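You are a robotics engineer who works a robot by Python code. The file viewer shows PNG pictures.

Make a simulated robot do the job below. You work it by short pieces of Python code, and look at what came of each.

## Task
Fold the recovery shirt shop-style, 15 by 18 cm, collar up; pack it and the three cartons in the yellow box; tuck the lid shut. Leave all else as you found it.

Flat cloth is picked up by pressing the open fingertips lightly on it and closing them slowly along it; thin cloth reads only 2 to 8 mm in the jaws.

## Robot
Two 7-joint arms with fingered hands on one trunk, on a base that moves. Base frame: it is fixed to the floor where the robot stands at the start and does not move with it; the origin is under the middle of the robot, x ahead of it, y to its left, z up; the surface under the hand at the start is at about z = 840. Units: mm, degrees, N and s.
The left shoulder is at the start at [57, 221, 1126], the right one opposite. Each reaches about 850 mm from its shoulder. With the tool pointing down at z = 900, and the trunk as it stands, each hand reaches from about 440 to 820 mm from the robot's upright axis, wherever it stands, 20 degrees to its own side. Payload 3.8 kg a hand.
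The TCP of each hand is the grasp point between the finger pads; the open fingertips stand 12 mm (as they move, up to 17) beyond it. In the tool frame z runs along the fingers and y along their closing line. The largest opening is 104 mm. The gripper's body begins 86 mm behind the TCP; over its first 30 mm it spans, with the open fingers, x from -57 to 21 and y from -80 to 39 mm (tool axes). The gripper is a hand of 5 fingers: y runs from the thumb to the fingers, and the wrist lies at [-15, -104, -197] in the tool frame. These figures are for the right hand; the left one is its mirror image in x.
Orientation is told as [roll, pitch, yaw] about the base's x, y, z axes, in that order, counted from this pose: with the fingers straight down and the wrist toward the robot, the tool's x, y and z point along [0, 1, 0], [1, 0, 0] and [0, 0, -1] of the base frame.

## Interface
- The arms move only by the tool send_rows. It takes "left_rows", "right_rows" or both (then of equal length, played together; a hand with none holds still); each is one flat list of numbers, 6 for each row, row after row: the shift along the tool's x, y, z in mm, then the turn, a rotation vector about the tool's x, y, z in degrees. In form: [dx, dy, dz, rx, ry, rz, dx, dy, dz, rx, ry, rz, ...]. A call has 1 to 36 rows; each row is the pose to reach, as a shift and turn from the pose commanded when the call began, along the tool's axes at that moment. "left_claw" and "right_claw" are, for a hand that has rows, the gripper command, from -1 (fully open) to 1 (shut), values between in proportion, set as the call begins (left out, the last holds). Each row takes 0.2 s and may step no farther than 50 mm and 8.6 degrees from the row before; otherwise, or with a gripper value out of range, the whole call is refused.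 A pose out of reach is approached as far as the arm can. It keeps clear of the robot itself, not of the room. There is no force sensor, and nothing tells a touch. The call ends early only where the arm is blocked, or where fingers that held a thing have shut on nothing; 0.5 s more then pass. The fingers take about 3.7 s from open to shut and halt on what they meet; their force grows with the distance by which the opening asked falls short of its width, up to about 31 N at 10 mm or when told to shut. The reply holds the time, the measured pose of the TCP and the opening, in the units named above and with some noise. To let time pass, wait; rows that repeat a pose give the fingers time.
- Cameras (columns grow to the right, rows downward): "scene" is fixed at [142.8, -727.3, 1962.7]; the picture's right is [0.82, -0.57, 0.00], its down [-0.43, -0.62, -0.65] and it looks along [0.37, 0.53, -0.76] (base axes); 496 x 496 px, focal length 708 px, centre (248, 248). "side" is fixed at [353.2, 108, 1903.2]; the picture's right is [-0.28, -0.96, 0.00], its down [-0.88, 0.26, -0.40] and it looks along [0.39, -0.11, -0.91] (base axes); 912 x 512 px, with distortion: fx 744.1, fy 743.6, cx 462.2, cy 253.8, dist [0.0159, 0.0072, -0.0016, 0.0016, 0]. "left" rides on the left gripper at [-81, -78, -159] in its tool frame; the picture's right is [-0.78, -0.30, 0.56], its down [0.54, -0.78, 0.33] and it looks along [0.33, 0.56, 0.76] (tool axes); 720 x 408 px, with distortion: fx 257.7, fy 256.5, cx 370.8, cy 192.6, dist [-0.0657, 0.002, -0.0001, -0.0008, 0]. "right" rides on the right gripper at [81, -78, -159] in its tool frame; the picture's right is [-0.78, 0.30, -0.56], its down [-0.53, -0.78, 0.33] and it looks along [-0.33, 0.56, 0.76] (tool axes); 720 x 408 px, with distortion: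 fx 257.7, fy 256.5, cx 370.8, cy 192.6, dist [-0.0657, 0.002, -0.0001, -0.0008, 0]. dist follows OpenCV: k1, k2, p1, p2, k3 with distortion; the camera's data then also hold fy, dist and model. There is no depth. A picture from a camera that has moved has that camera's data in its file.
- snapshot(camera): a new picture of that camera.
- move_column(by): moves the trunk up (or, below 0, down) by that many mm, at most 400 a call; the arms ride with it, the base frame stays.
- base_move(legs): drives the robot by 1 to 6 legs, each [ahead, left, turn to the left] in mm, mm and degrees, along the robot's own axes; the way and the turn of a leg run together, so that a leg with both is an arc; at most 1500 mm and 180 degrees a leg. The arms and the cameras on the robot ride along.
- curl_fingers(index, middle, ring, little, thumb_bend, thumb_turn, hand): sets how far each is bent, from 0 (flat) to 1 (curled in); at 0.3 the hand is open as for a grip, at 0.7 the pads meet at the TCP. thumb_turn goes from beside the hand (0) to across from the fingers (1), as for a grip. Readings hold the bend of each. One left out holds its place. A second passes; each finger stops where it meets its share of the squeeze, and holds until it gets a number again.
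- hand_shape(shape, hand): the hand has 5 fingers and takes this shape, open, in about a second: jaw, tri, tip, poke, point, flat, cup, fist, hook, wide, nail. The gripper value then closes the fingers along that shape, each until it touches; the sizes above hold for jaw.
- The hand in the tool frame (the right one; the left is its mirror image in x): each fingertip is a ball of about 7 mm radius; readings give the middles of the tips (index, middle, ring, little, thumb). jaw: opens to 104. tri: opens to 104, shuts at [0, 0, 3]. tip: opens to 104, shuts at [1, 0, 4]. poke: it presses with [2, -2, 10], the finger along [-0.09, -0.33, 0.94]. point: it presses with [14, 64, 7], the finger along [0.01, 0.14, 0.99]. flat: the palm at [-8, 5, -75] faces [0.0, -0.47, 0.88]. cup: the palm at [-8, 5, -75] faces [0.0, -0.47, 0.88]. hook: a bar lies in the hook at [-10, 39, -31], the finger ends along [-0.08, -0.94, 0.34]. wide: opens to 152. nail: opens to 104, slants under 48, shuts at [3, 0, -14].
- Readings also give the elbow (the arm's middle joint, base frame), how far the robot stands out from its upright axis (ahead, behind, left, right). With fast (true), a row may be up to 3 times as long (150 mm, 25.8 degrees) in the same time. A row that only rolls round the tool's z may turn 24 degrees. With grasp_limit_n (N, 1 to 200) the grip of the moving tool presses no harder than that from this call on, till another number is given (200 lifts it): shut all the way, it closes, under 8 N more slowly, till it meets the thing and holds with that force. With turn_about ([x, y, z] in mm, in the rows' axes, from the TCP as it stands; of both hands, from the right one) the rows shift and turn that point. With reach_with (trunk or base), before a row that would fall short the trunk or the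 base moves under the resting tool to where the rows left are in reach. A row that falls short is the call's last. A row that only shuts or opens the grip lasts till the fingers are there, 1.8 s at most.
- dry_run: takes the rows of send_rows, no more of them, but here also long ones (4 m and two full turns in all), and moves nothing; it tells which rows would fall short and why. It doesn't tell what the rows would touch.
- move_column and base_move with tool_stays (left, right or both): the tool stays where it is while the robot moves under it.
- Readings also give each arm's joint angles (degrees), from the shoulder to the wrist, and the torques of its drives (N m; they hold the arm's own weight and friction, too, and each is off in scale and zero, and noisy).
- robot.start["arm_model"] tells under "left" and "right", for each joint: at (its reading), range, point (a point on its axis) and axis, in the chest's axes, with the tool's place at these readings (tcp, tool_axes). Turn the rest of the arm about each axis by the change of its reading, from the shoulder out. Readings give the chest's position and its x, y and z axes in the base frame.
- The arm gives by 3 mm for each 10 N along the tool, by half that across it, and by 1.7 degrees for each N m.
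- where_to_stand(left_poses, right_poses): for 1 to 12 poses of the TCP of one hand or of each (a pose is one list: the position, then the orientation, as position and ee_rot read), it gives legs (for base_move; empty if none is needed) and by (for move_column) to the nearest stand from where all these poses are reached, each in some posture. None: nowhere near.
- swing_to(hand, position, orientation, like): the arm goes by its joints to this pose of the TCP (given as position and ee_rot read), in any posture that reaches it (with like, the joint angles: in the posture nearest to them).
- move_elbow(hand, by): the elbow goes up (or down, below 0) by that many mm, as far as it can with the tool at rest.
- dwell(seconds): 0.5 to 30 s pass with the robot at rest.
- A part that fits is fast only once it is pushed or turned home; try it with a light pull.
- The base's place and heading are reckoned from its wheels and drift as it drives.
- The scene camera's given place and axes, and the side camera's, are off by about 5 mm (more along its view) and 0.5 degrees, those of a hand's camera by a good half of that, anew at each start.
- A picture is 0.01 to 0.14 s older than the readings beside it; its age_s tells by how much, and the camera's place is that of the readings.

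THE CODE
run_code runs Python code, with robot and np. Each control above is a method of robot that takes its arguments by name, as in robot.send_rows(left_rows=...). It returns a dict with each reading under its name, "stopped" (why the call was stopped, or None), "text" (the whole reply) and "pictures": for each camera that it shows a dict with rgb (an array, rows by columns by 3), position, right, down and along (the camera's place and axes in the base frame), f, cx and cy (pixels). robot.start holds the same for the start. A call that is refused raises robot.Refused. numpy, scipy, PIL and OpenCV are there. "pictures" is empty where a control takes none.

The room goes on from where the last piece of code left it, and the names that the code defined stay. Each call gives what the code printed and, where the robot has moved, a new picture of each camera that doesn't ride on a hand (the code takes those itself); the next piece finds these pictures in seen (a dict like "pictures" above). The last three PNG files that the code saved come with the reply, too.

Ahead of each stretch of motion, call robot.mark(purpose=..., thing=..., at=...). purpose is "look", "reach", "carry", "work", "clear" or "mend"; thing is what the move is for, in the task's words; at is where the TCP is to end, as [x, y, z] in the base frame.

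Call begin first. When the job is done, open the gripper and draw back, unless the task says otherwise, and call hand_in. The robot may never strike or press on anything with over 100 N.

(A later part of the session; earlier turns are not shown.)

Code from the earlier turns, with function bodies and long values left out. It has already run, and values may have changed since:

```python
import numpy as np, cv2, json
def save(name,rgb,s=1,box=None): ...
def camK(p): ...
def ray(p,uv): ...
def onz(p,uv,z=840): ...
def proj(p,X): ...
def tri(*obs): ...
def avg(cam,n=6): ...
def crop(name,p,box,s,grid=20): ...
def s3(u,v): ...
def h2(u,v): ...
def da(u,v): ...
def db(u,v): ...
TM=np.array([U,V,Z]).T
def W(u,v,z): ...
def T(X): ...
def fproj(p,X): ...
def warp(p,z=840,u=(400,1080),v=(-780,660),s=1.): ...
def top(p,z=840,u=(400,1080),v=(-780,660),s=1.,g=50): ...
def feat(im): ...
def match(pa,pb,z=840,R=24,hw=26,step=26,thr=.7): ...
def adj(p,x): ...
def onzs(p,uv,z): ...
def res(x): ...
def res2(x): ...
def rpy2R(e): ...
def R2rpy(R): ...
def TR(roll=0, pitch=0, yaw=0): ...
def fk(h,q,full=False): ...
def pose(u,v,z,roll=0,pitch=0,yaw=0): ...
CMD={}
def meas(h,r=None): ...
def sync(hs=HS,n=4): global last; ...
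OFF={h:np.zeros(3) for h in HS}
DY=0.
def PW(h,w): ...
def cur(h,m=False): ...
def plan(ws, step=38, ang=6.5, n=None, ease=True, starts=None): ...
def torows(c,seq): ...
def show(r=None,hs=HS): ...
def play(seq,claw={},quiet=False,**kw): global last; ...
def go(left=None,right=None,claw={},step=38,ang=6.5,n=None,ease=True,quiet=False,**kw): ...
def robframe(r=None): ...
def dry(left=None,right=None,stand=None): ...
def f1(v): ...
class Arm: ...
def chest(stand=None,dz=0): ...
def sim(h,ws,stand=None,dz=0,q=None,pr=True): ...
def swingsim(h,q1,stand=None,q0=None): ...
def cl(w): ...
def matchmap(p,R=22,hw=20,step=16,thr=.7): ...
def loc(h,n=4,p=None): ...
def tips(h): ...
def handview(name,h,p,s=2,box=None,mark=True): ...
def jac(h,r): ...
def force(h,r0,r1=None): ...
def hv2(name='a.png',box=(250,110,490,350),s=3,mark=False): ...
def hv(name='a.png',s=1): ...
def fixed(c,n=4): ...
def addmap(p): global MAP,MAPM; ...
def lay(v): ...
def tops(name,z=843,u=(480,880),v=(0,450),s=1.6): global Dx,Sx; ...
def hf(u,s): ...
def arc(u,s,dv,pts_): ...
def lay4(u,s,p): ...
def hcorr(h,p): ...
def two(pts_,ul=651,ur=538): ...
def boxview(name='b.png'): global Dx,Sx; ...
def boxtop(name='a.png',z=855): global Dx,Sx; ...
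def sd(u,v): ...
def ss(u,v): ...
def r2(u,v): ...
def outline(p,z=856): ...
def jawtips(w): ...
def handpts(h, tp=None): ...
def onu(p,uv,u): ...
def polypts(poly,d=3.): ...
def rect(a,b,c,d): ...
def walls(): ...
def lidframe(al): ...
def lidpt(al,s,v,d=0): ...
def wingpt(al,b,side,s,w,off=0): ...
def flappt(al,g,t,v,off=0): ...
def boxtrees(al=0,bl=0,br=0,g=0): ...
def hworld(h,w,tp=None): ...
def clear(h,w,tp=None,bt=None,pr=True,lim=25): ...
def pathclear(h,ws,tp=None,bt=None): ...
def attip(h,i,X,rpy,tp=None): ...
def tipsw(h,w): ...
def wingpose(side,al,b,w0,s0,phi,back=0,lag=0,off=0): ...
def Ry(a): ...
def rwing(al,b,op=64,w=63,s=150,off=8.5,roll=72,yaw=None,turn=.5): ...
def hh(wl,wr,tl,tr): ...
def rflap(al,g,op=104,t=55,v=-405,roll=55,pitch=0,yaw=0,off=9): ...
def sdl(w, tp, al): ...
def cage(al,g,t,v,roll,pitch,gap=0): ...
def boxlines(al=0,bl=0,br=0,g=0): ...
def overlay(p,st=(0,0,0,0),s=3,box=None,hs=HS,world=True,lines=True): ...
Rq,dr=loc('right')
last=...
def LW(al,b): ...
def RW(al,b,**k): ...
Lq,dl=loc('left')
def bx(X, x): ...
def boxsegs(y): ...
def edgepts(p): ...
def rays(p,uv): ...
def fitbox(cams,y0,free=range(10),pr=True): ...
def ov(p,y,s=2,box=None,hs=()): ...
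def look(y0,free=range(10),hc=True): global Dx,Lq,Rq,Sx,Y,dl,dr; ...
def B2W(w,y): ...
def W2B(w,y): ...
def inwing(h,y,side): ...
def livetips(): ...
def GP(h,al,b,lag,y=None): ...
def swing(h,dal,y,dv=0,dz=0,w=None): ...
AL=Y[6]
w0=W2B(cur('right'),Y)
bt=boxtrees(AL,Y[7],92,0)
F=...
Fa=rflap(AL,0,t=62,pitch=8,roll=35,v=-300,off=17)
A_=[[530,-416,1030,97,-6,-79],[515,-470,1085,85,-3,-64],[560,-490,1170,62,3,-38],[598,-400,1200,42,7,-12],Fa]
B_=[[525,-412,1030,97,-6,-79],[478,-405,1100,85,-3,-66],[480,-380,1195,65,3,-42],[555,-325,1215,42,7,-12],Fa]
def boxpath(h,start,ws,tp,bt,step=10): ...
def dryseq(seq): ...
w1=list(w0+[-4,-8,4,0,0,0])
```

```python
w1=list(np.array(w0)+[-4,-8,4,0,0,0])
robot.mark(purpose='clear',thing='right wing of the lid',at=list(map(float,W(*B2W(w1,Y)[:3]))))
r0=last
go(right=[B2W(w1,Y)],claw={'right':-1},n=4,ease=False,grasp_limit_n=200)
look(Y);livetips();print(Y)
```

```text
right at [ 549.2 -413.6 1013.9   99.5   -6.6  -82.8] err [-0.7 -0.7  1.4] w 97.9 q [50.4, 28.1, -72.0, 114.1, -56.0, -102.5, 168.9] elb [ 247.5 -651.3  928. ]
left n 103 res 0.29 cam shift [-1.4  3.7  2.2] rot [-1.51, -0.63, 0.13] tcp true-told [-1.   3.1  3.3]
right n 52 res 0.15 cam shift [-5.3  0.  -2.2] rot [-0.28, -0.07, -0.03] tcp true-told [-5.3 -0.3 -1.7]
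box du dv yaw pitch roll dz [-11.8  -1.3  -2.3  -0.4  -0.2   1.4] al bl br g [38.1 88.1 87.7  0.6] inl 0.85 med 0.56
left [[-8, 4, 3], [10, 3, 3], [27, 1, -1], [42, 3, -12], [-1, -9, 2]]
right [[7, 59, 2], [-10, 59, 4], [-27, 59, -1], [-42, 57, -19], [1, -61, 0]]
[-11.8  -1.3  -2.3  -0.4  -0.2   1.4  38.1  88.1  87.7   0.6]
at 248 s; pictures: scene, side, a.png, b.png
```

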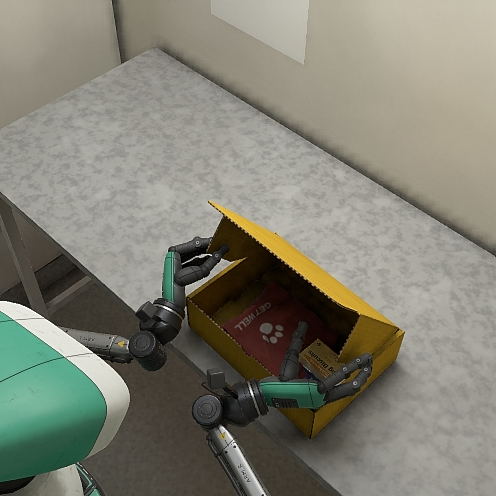

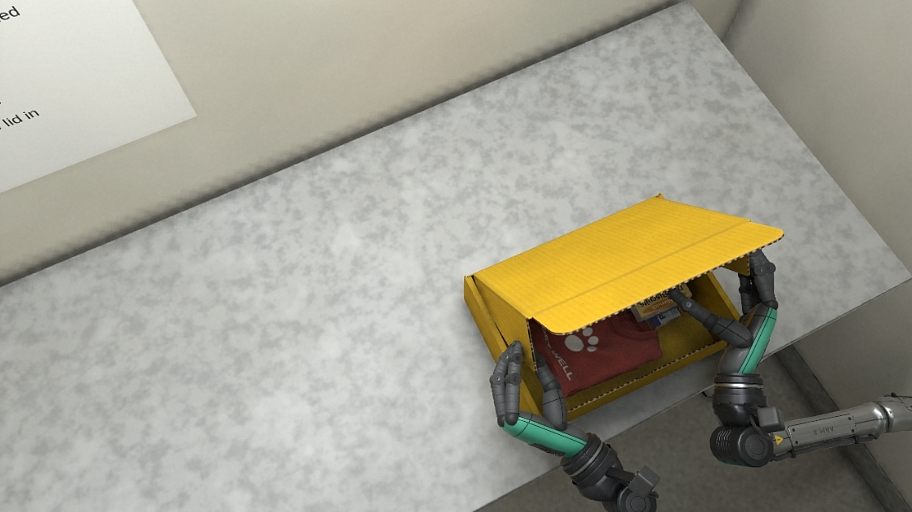

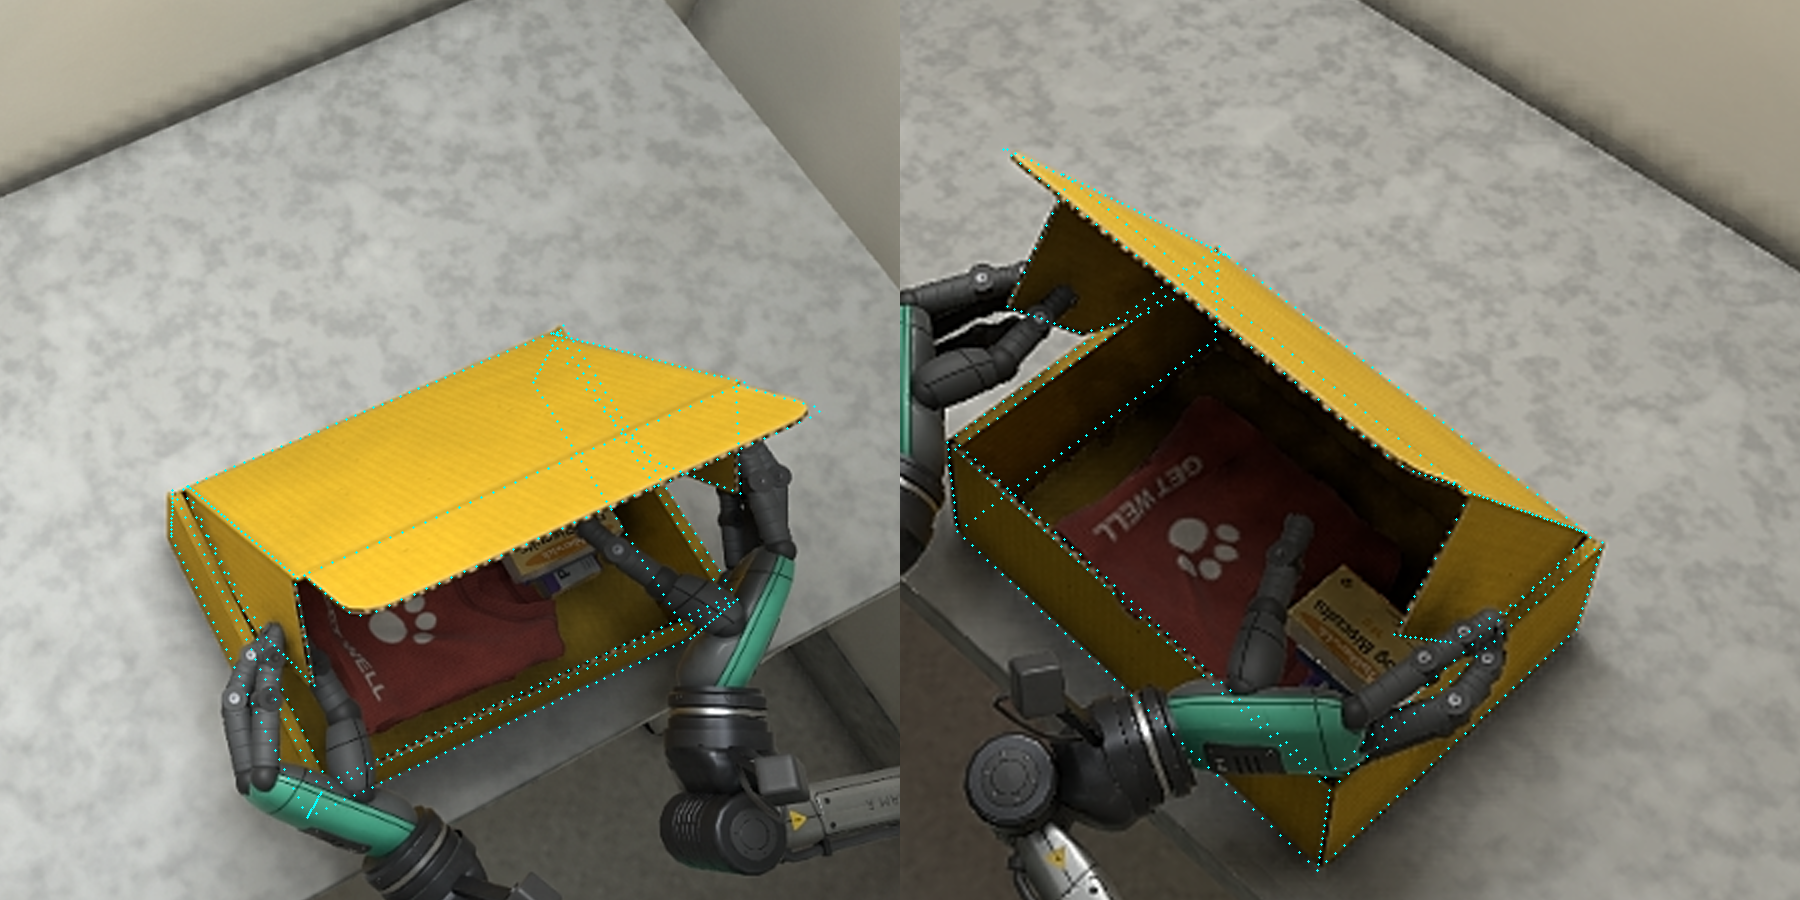

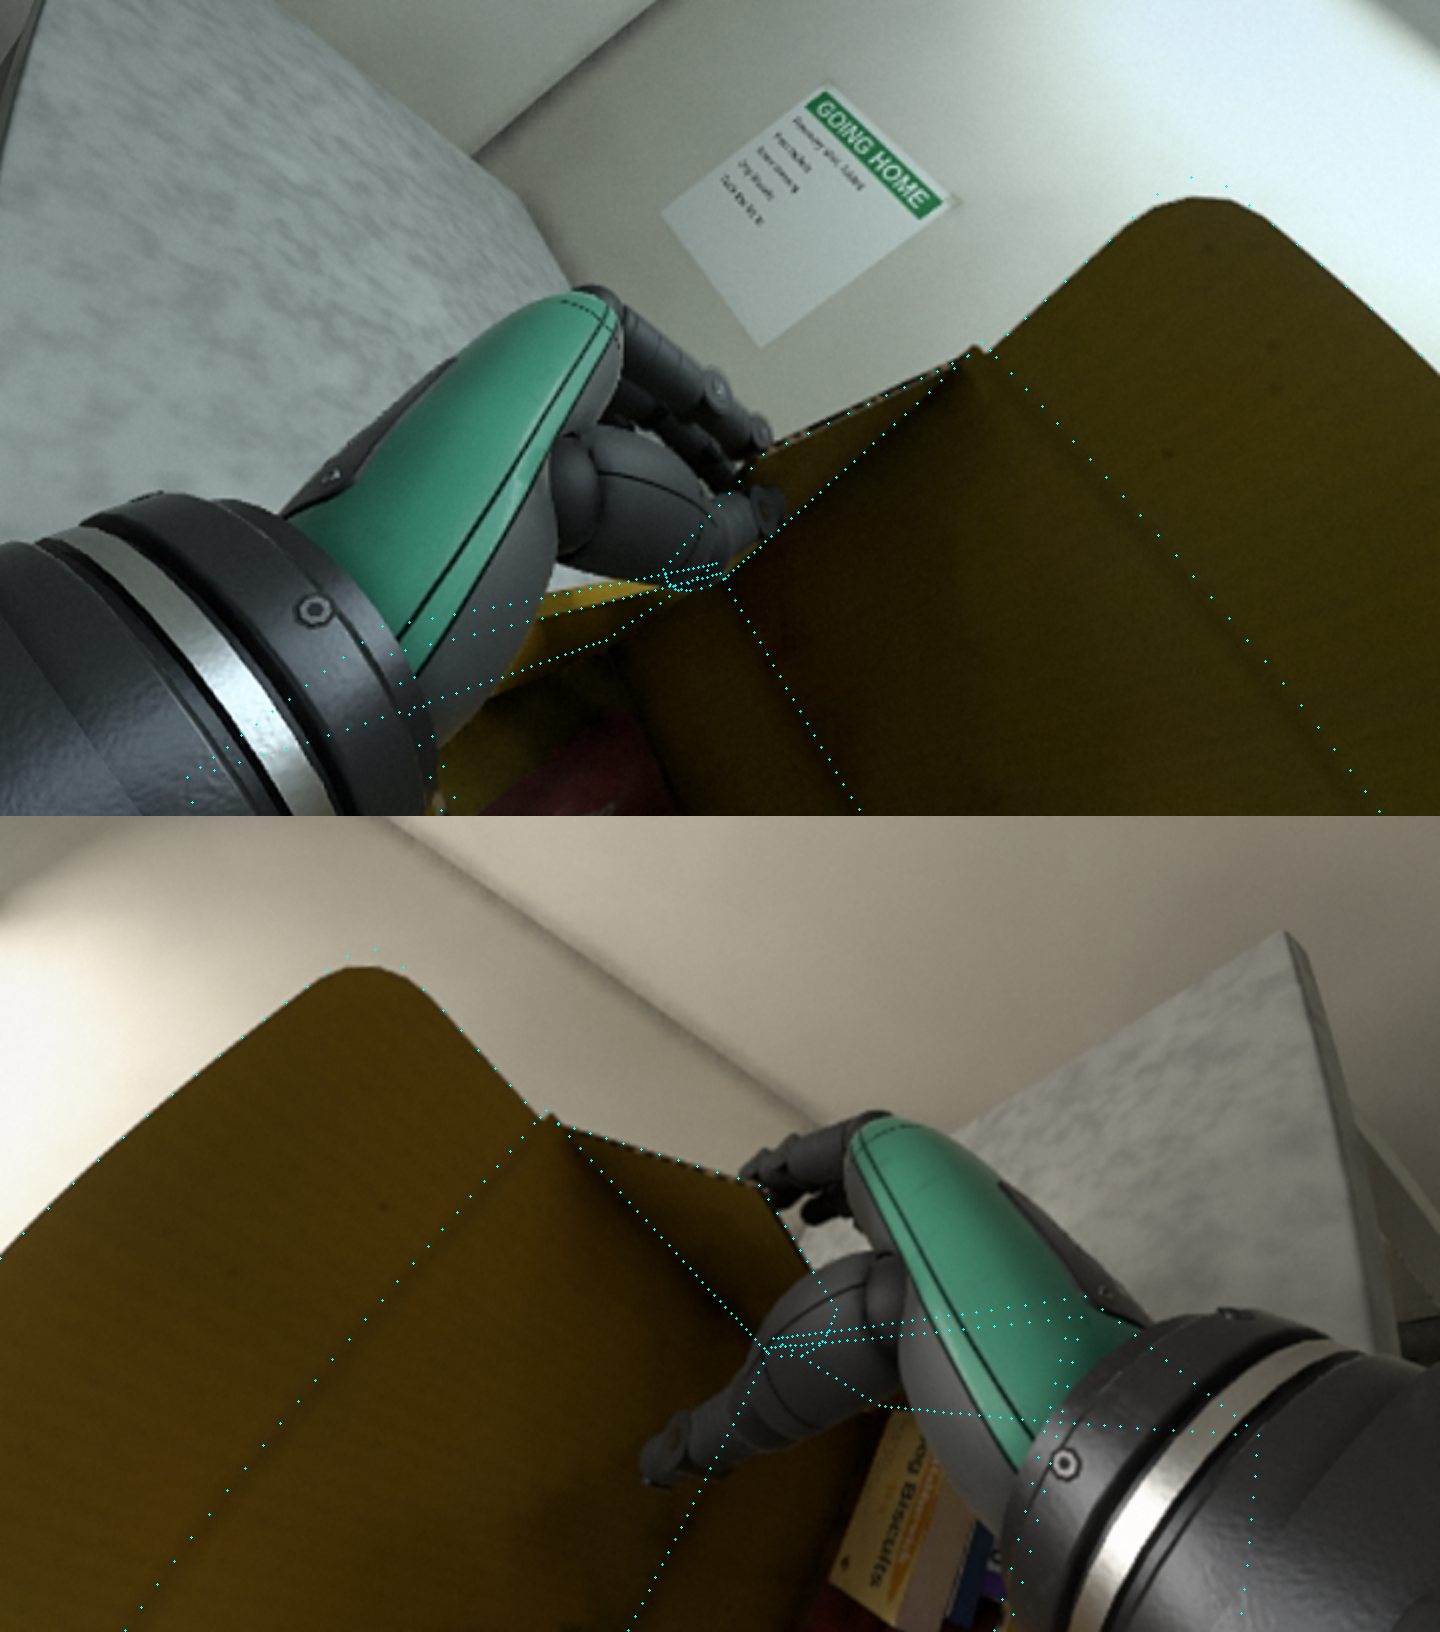

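```python
OFF['left']=-dl;OFF['right']=-dr
AL=Y[6];bt=boxtrees(AL,Y[7],Y[8],0)
w0=W2B(cur('right'),Y);print(np.round(w0,1))
Fa=rflap(AL,0,t=62,pitch=8,roll=35,v=-300,off=22)
P_=[[538,-425,1022,94,-6,-74],[540,-472,1045,80,-3,-52],[584,-499,1120,60,2,-30],[614,-445,1193,42,7,-10],[617,-345,1186,36,8,-2],Fa]
o=boxpath('right',w0,P_,jawtips(104),bt)
sim('right',[B2W(w,Y) for w in P_])
seq=plan({'right':[PW('right',B2W(w,Y)) for w in P_]});t=dryseq(seq);print(len(seq['right']),t)
if 'every row' in t:
    robot.mark(purpose='reach',thing='tuck flap of the lid',at=list(map(float,W(*B2W(Fa,Y)[:3]))))
    play(seq);look(Y);print(Y);show()
```

```text
[ 566.2 -413.1 1012.5   99.5   -6.6  -80.7]
right 43 {'walls': (16.0, 'palm', 0, [554, -416, 1015]), 'wingR': (20.8, 'f0', 0, [554, -416, 1015]), 'flap': (13.0, 'thumb', 42, [618, -302, 1168])}
[ 521 -423 1022   94   -6  -76] e0 m17(j4) [  7   5 -35 127 -76 -61 144] elb [  77 -546  834] wr [ 312 -371  984]
[ 521 -470 1045   80   -3  -54] e0 m1(j4) [  7  11 -11 143 -15 -58 102] elb [  80 -590  838] wr [ 305 -499 1061]
[ 564 -499 1120   60    2  -32] e0 m19(j4) [ 46  47 -10 125  48 -75  94] elb [ 207 -749  983] wr [ 388 -595 1211]
[ 596 -446 1193   42    7  -12] e0 m32(j6) [ 95  44 -47  92  78 -83  72] elb [ 289 -725 1131] wr [ 486 -567 1343]
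[ 603 -347 1186   36    8   -4] e0 m33(j6) [104  30 -57  81  79 -82  68] elb [ 327 -661 1164] wr [ 517 -468 1351]
[ 606 -304 1168   35    8   -2] e0 m34(j6) [103  24 -59  78  77 -81  69] elb [ 339 -633 1161] wr [ 524 -425 1336]
20 every row is in reach
right at [ 605.5 -304.4 1168.4   34.9    8.2   -2.3] err [-0.7 -0.8  0.3] w 97.9 q [98.9, 21.2, -51.9, 78.4, 71.3, -85.0, 67.5] elb [ 343.4 -622.3 1144.1]
left n 104 res 0.31 cam shift [-1.2  4.   2.1] rot [-1.53, -0.66, 0.11] tcp true-told [-0.8  3.3  3.2]
right n 1298 res 0.23 cam shift [-1.6 -4.6 -0.2] rot [-0.14, -0.25, 0.03] tcp true-told [-0.8 -5.  -0. ]
box du dv yaw pitch roll dz [-11.8  -0.1  -1.9  -0.   -0.    1.2] al bl br g [38.2 88.2 89.1  1.8] inl 0.83 med 0.58
[-11.8  -0.1  -1.9  -0.   -0.    1.2  38.2  88.2  89.1   1.8]
left at [ 570.6 -136.5 1014.9  -98.7  -11.1   74.1] err [-0.4  0.4  0.6] w 0.0 q [33.9, 45.1, -53.2, 121.7, -56.3, -78.1, 172.5] elb [174.9  93.9 931.9]
right at [ 605.5 -304.4 1168.4   34.9    8.2   -2.3] err [-0.7 -0.8  0.3] w 97.9 q [98.9, 21.2, -51.9, 78.4, 71.3, -85.0, 67.5] elb [ 343.4 -622.3 1144.1]
at 266 s; pictures: scene, side, a.png, b.png
```

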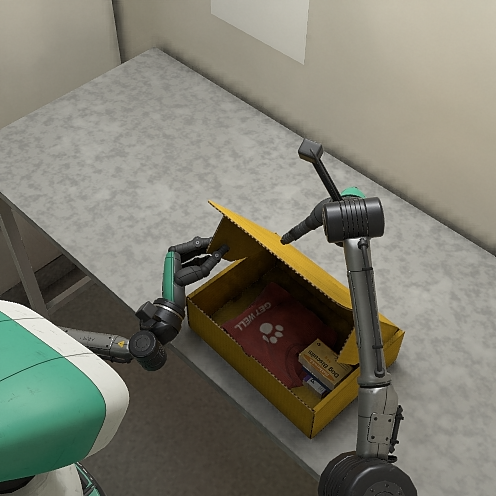

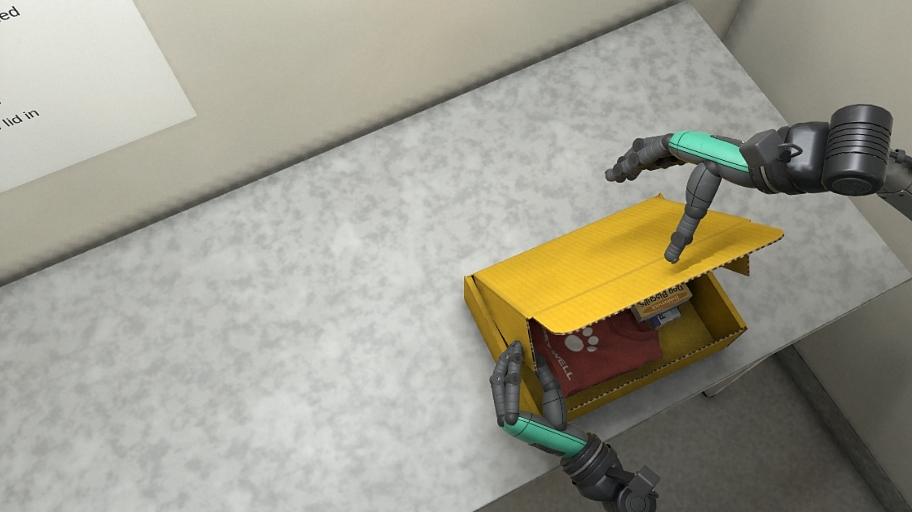

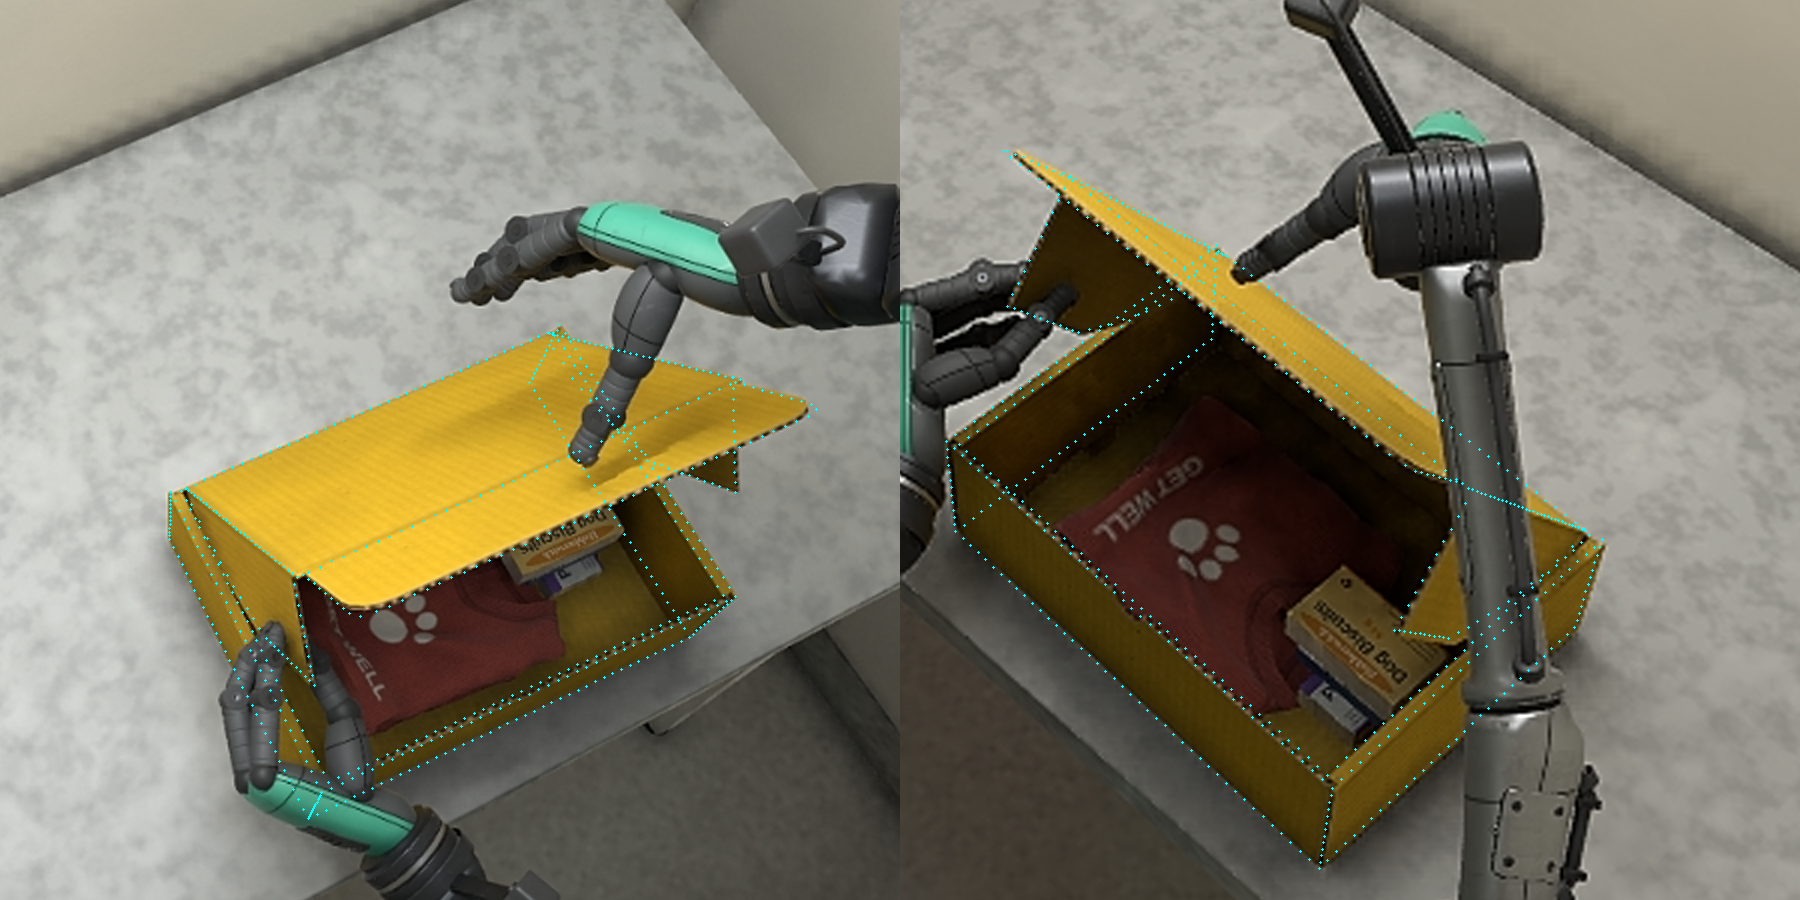

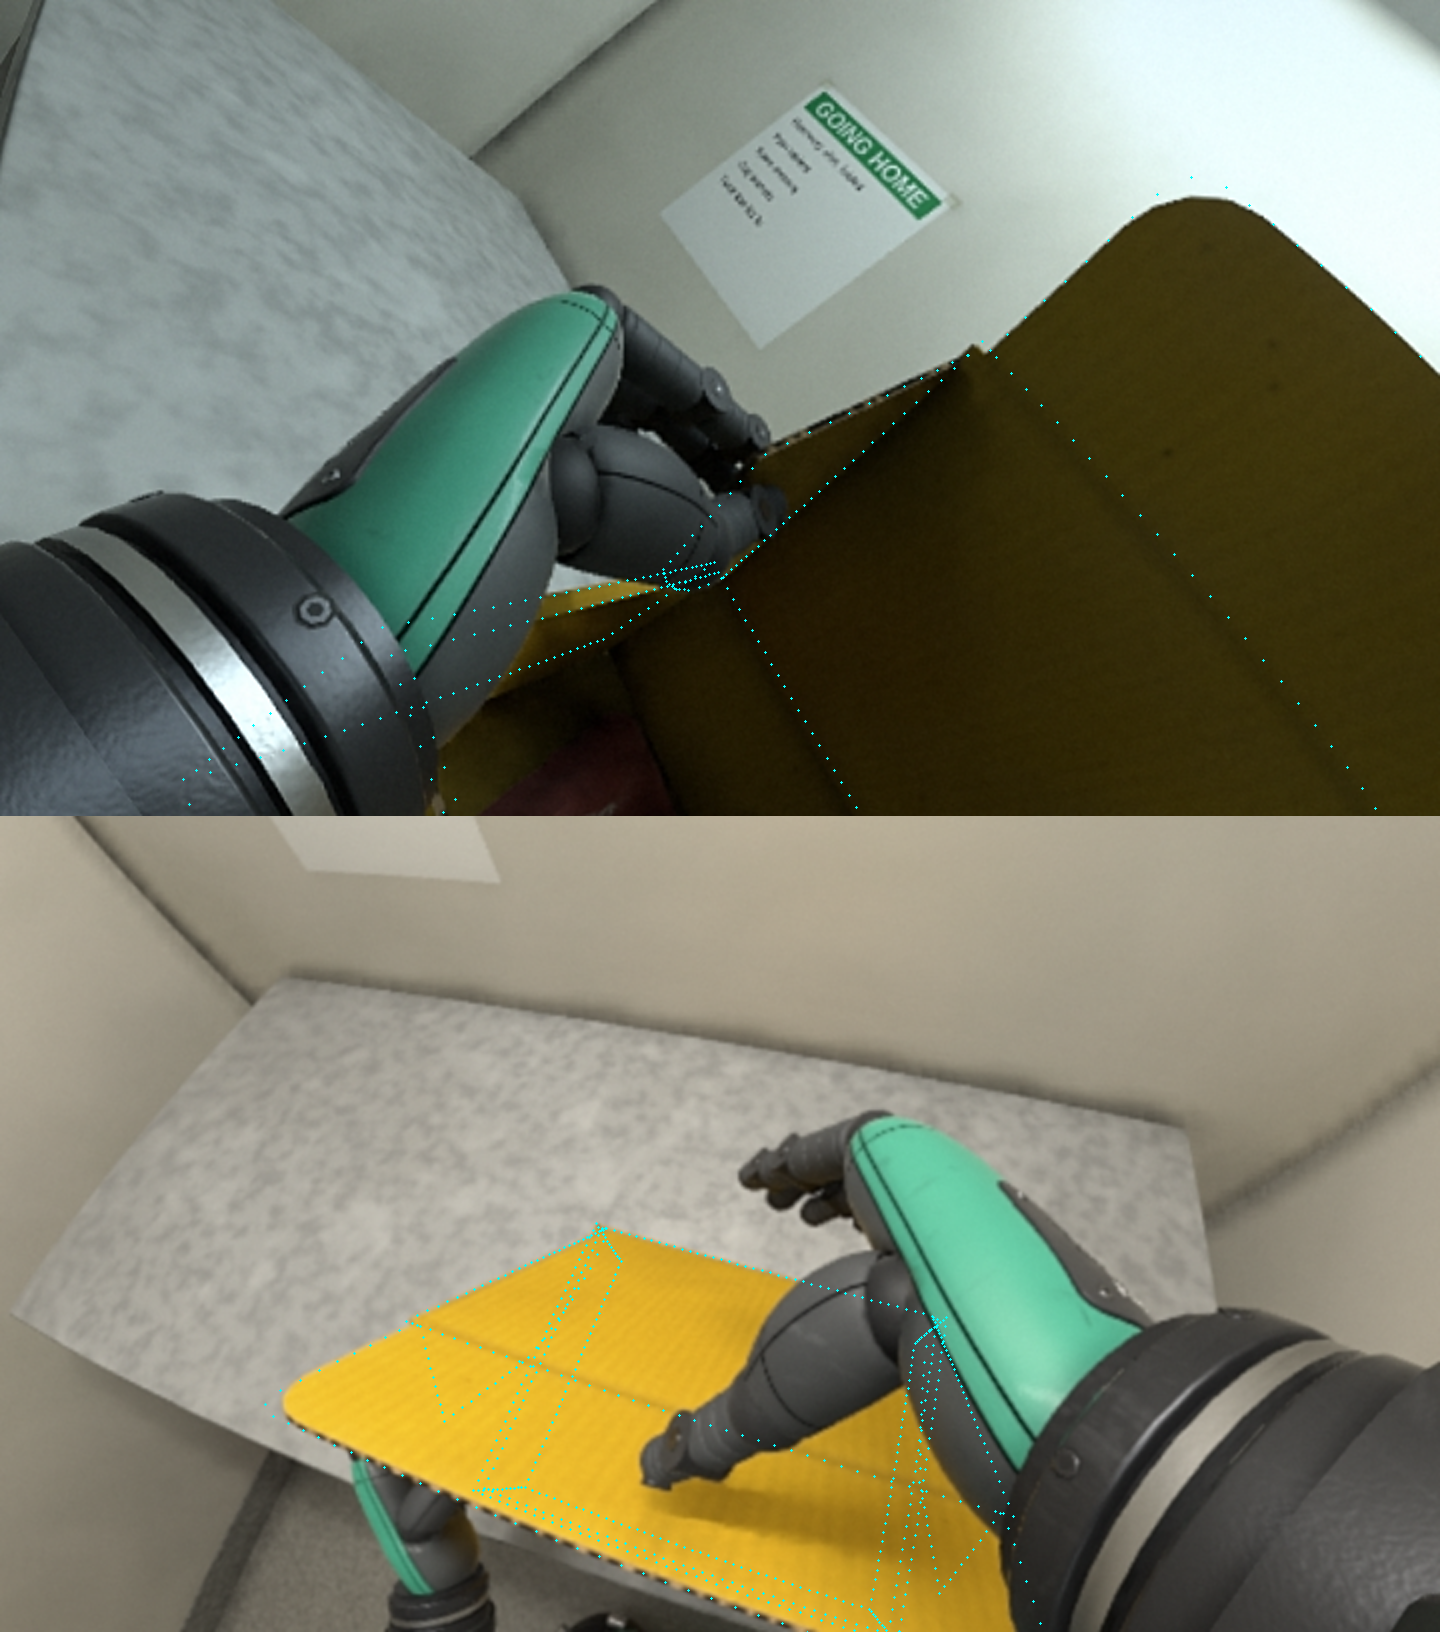

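```python
OFF['left']=-dl;OFF['right']=-dr
AL=Y[6]
F=[rflap(AL,g,t=t,pitch=pi,roll=35,v=-300) for g,t,pi in ((0,62,8),(20,62,8),(40,61,6),(60,59,3))]
print(np.round(F))
robot.mark(purpose='work',thing='tuck flap of the lid',at=list(map(float,W(*B2W(F[-1],Y)[:3]))))
r0=last
go(right=[B2W(w,Y) for w in F],step=14)
y0=Y.copy();y0[9]=58
look(y0);print(Y);show();print(inwing('left',Y,1),force('left',r0));livetips()
```

```text
[[ 608. -302. 1160.   35.    8.    0.]
 [ 591. -302. 1146.   35.    8.    0.]
 [ 581. -302. 1129.   35.    6.    0.]
 [ 580. -302. 1111.   35.    3.    0.]]
right at [ 566.8 -302.6 1115.5   35.2    3.6   -1.6] err [-1.  -1.5  4.2] w 95.7 q [90.1, 29.8, -53.9, 99.4, 66.2, -79.9, 76.3] elb [ 327.7 -663.  1101. ]
left n 104 res 0.27 cam shift [-1.1  3.9  2.6] rot [-1.55, -0.65, 0.15] tcp true-told [-0.8  3.3  3.7]
right n 1239 res 0.24 cam shift [-1.2 -4.5  0.4] rot [-0.16, -0.25, 0.02] tcp true-told [-0.4 -5.   0.6]
box du dv yaw pitch roll dz [  7.3   8.9  -8.7 -11.9   3.6   2.7] al bl br g [40.8 95.5 50.9  7. ] inl 0.69 med 0.83
[  7.3   8.9  -8.7 -11.9   3.6   2.7  40.8  95.5  50.9   7. ]
left at [ 570.3 -136.3 1013.6  -98.8  -11.3   74. ] err [-0.9  0.5 -0.6] w 0.0 q [33.8, 45.3, -53.3, 121.7, -56.6, -77.9, 172.7] elb [174.   95.  931.9]
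right at [ 566.8 -302.6 1115.5   35.2    3.6   -1.6] err [-1.  -1.5  4.2] w 95.7 q [90.1, 29.8, -53.9, 99.4, 66.2, -79.9, 76.3] elb [ 327.7 -663.  1101. ]
[ 83.  175.4   0.6] [-1.4  1.7 -7. ]
left [[-7, 3, 3], [10, 3, 3], [27, 3, -3], [42, 2, -12], [-1, -8, 2]]
right [[7, 58, 3], [-10, 58, 4], [-28, 58, -1], [-43, 56, -20], [2, -56, 0]]
at 282 s; pictures: scene, side, a.png, b.png
```

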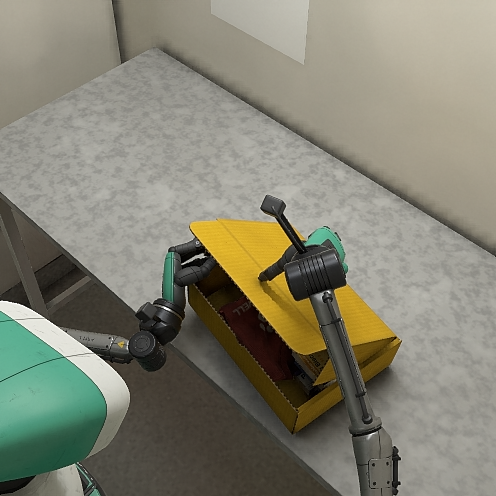

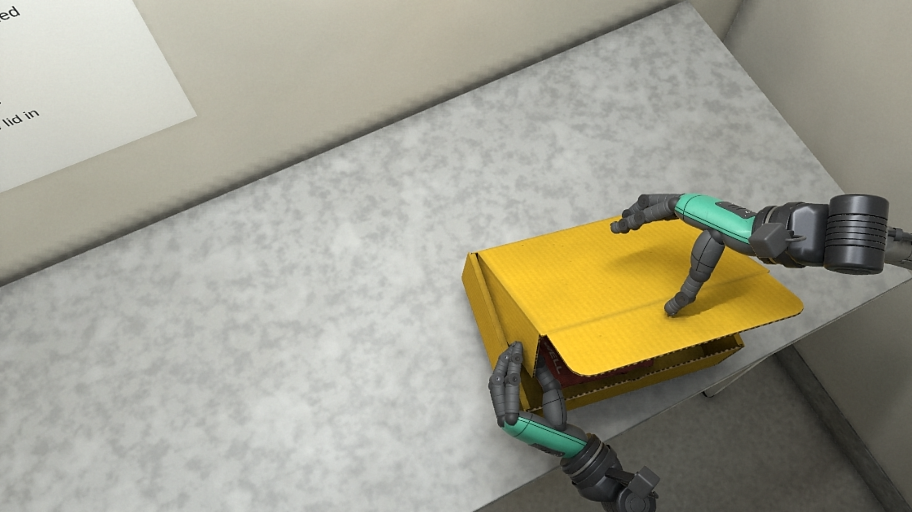

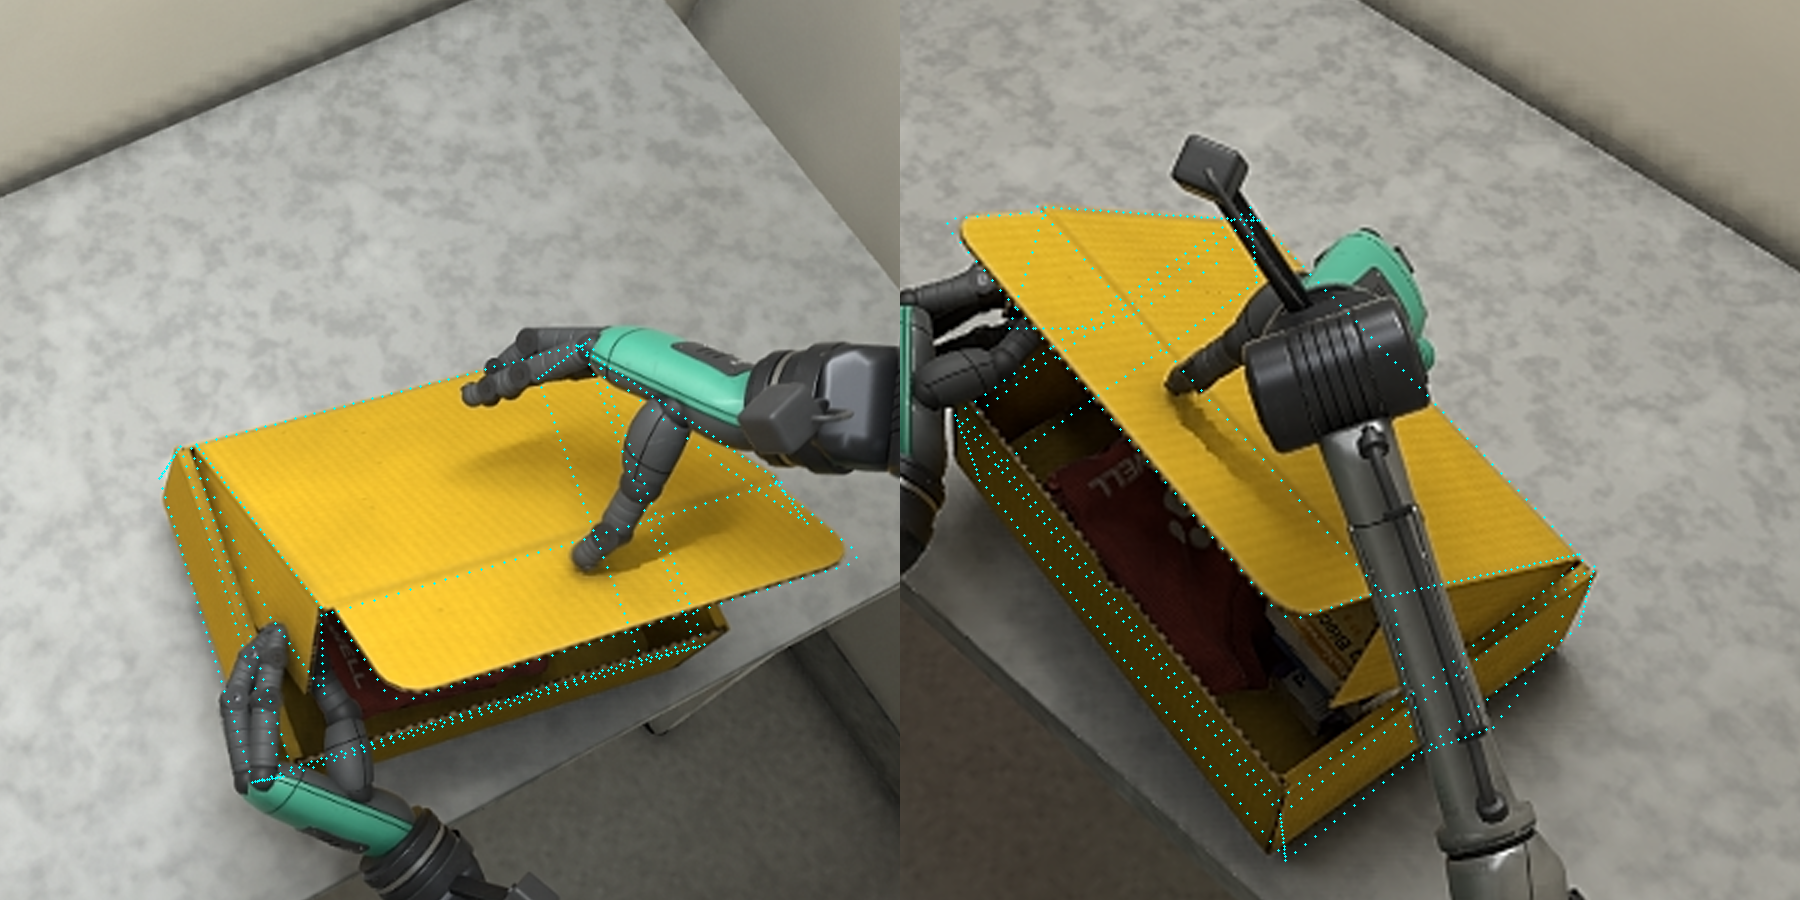

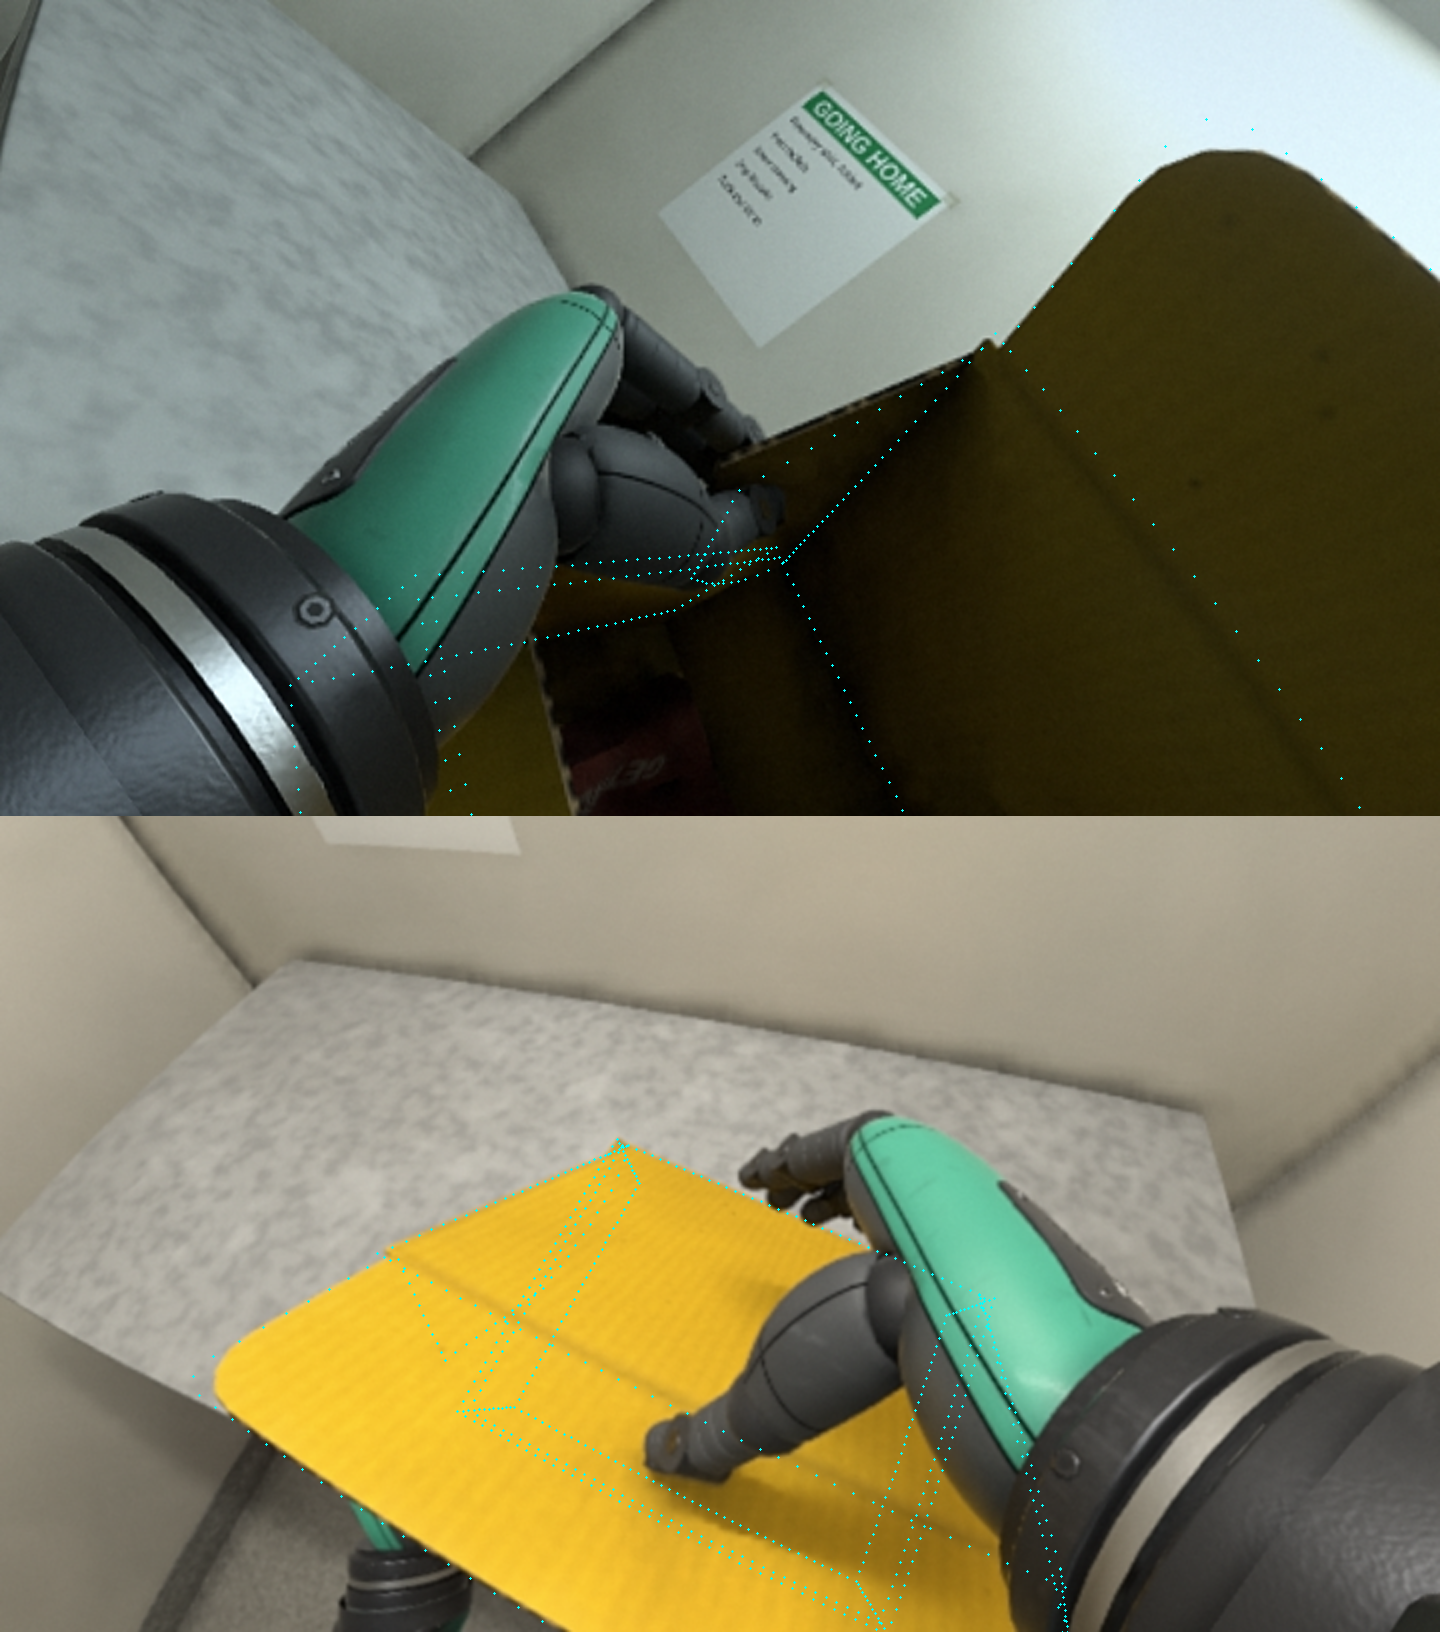

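```python
Yprev=np.array([-11.8,-0.1,-1.9,0,0,1.2,38.2,88.2,89.1,1.8]);Ytilt=Y.copy();rtilt=last
Fb=[F[2],F[1],F[0]]
robot.mark(purpose='mend',thing='yellow box, set down flat again',at=list(map(float,W(*B2W(F[0],Yprev)[:3]))))
go(right=[B2W(w,Yprev) for w in Fb],step=12)
look(Yprev);print(Y);show();print(inwing('left',Y,1),force('left',r0));livetips()
```

```text
right at [ 595.5 -301.4 1160.    34.9    7.9   -1.7] err [-0.3  0.5  0.2] w 103.7 q [97.4, 22.5, -52.3, 83.4, 71.0, -84.8, 70.2] elb [ 342.3 -629.1 1135.1]
left n 103 res 0.29 cam shift [-1.2  3.8  2.3] rot [-1.48, -0.65, 0.13] tcp true-told [-0.9  3.2  3.4]
right n 1293 res 0.23 cam shift [-1.5 -4.7 -0.4] rot [-0.13, -0.27, 0.02] tcp true-told [-0.7 -5.1 -0.2]
box du dv yaw pitch roll dz [-22.6   0.4  -3.1  -0.2  -0.5   0.6] al bl br g [35.8 90.7 96.   8.8] inl 0.38 med 2.82
[-22.6   0.4  -3.1  -0.2  -0.5   0.6  35.8  90.7  96.    8.8]
left at [ 571.  -136.1 1014.   -98.5  -11.1   74. ] err [-0.2  0.6 -0.2] w 0.0 q [33.9, 45.2, -53.2, 121.9, -56.1, -78.0, 172.3] elb [175.1  94.8 932.1]
right at [ 595.5 -301.4 1160.    34.9    7.9   -1.7] err [-0.3  0.5  0.2] w 103.7 q [97.4, 22.5, -52.3, 83.4, 71.0, -84.8, 70.2] elb [ 342.3 -629.1 1135.1]
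[ 61.7 142.1   9.3] [ 1.1  1.7 -2.6]
left [[-9, 6, 4], [10, 3, 3], [26, 4, -3], [42, 2, -12], [-2, -8, 1]]
right [[6, 58, 3], [-10, 58, 4], [-27, 57, -1], [-43, 56, -20], [0, -60, 2]]
at 286 s; pictures: scene, side, a.png, b.png
```

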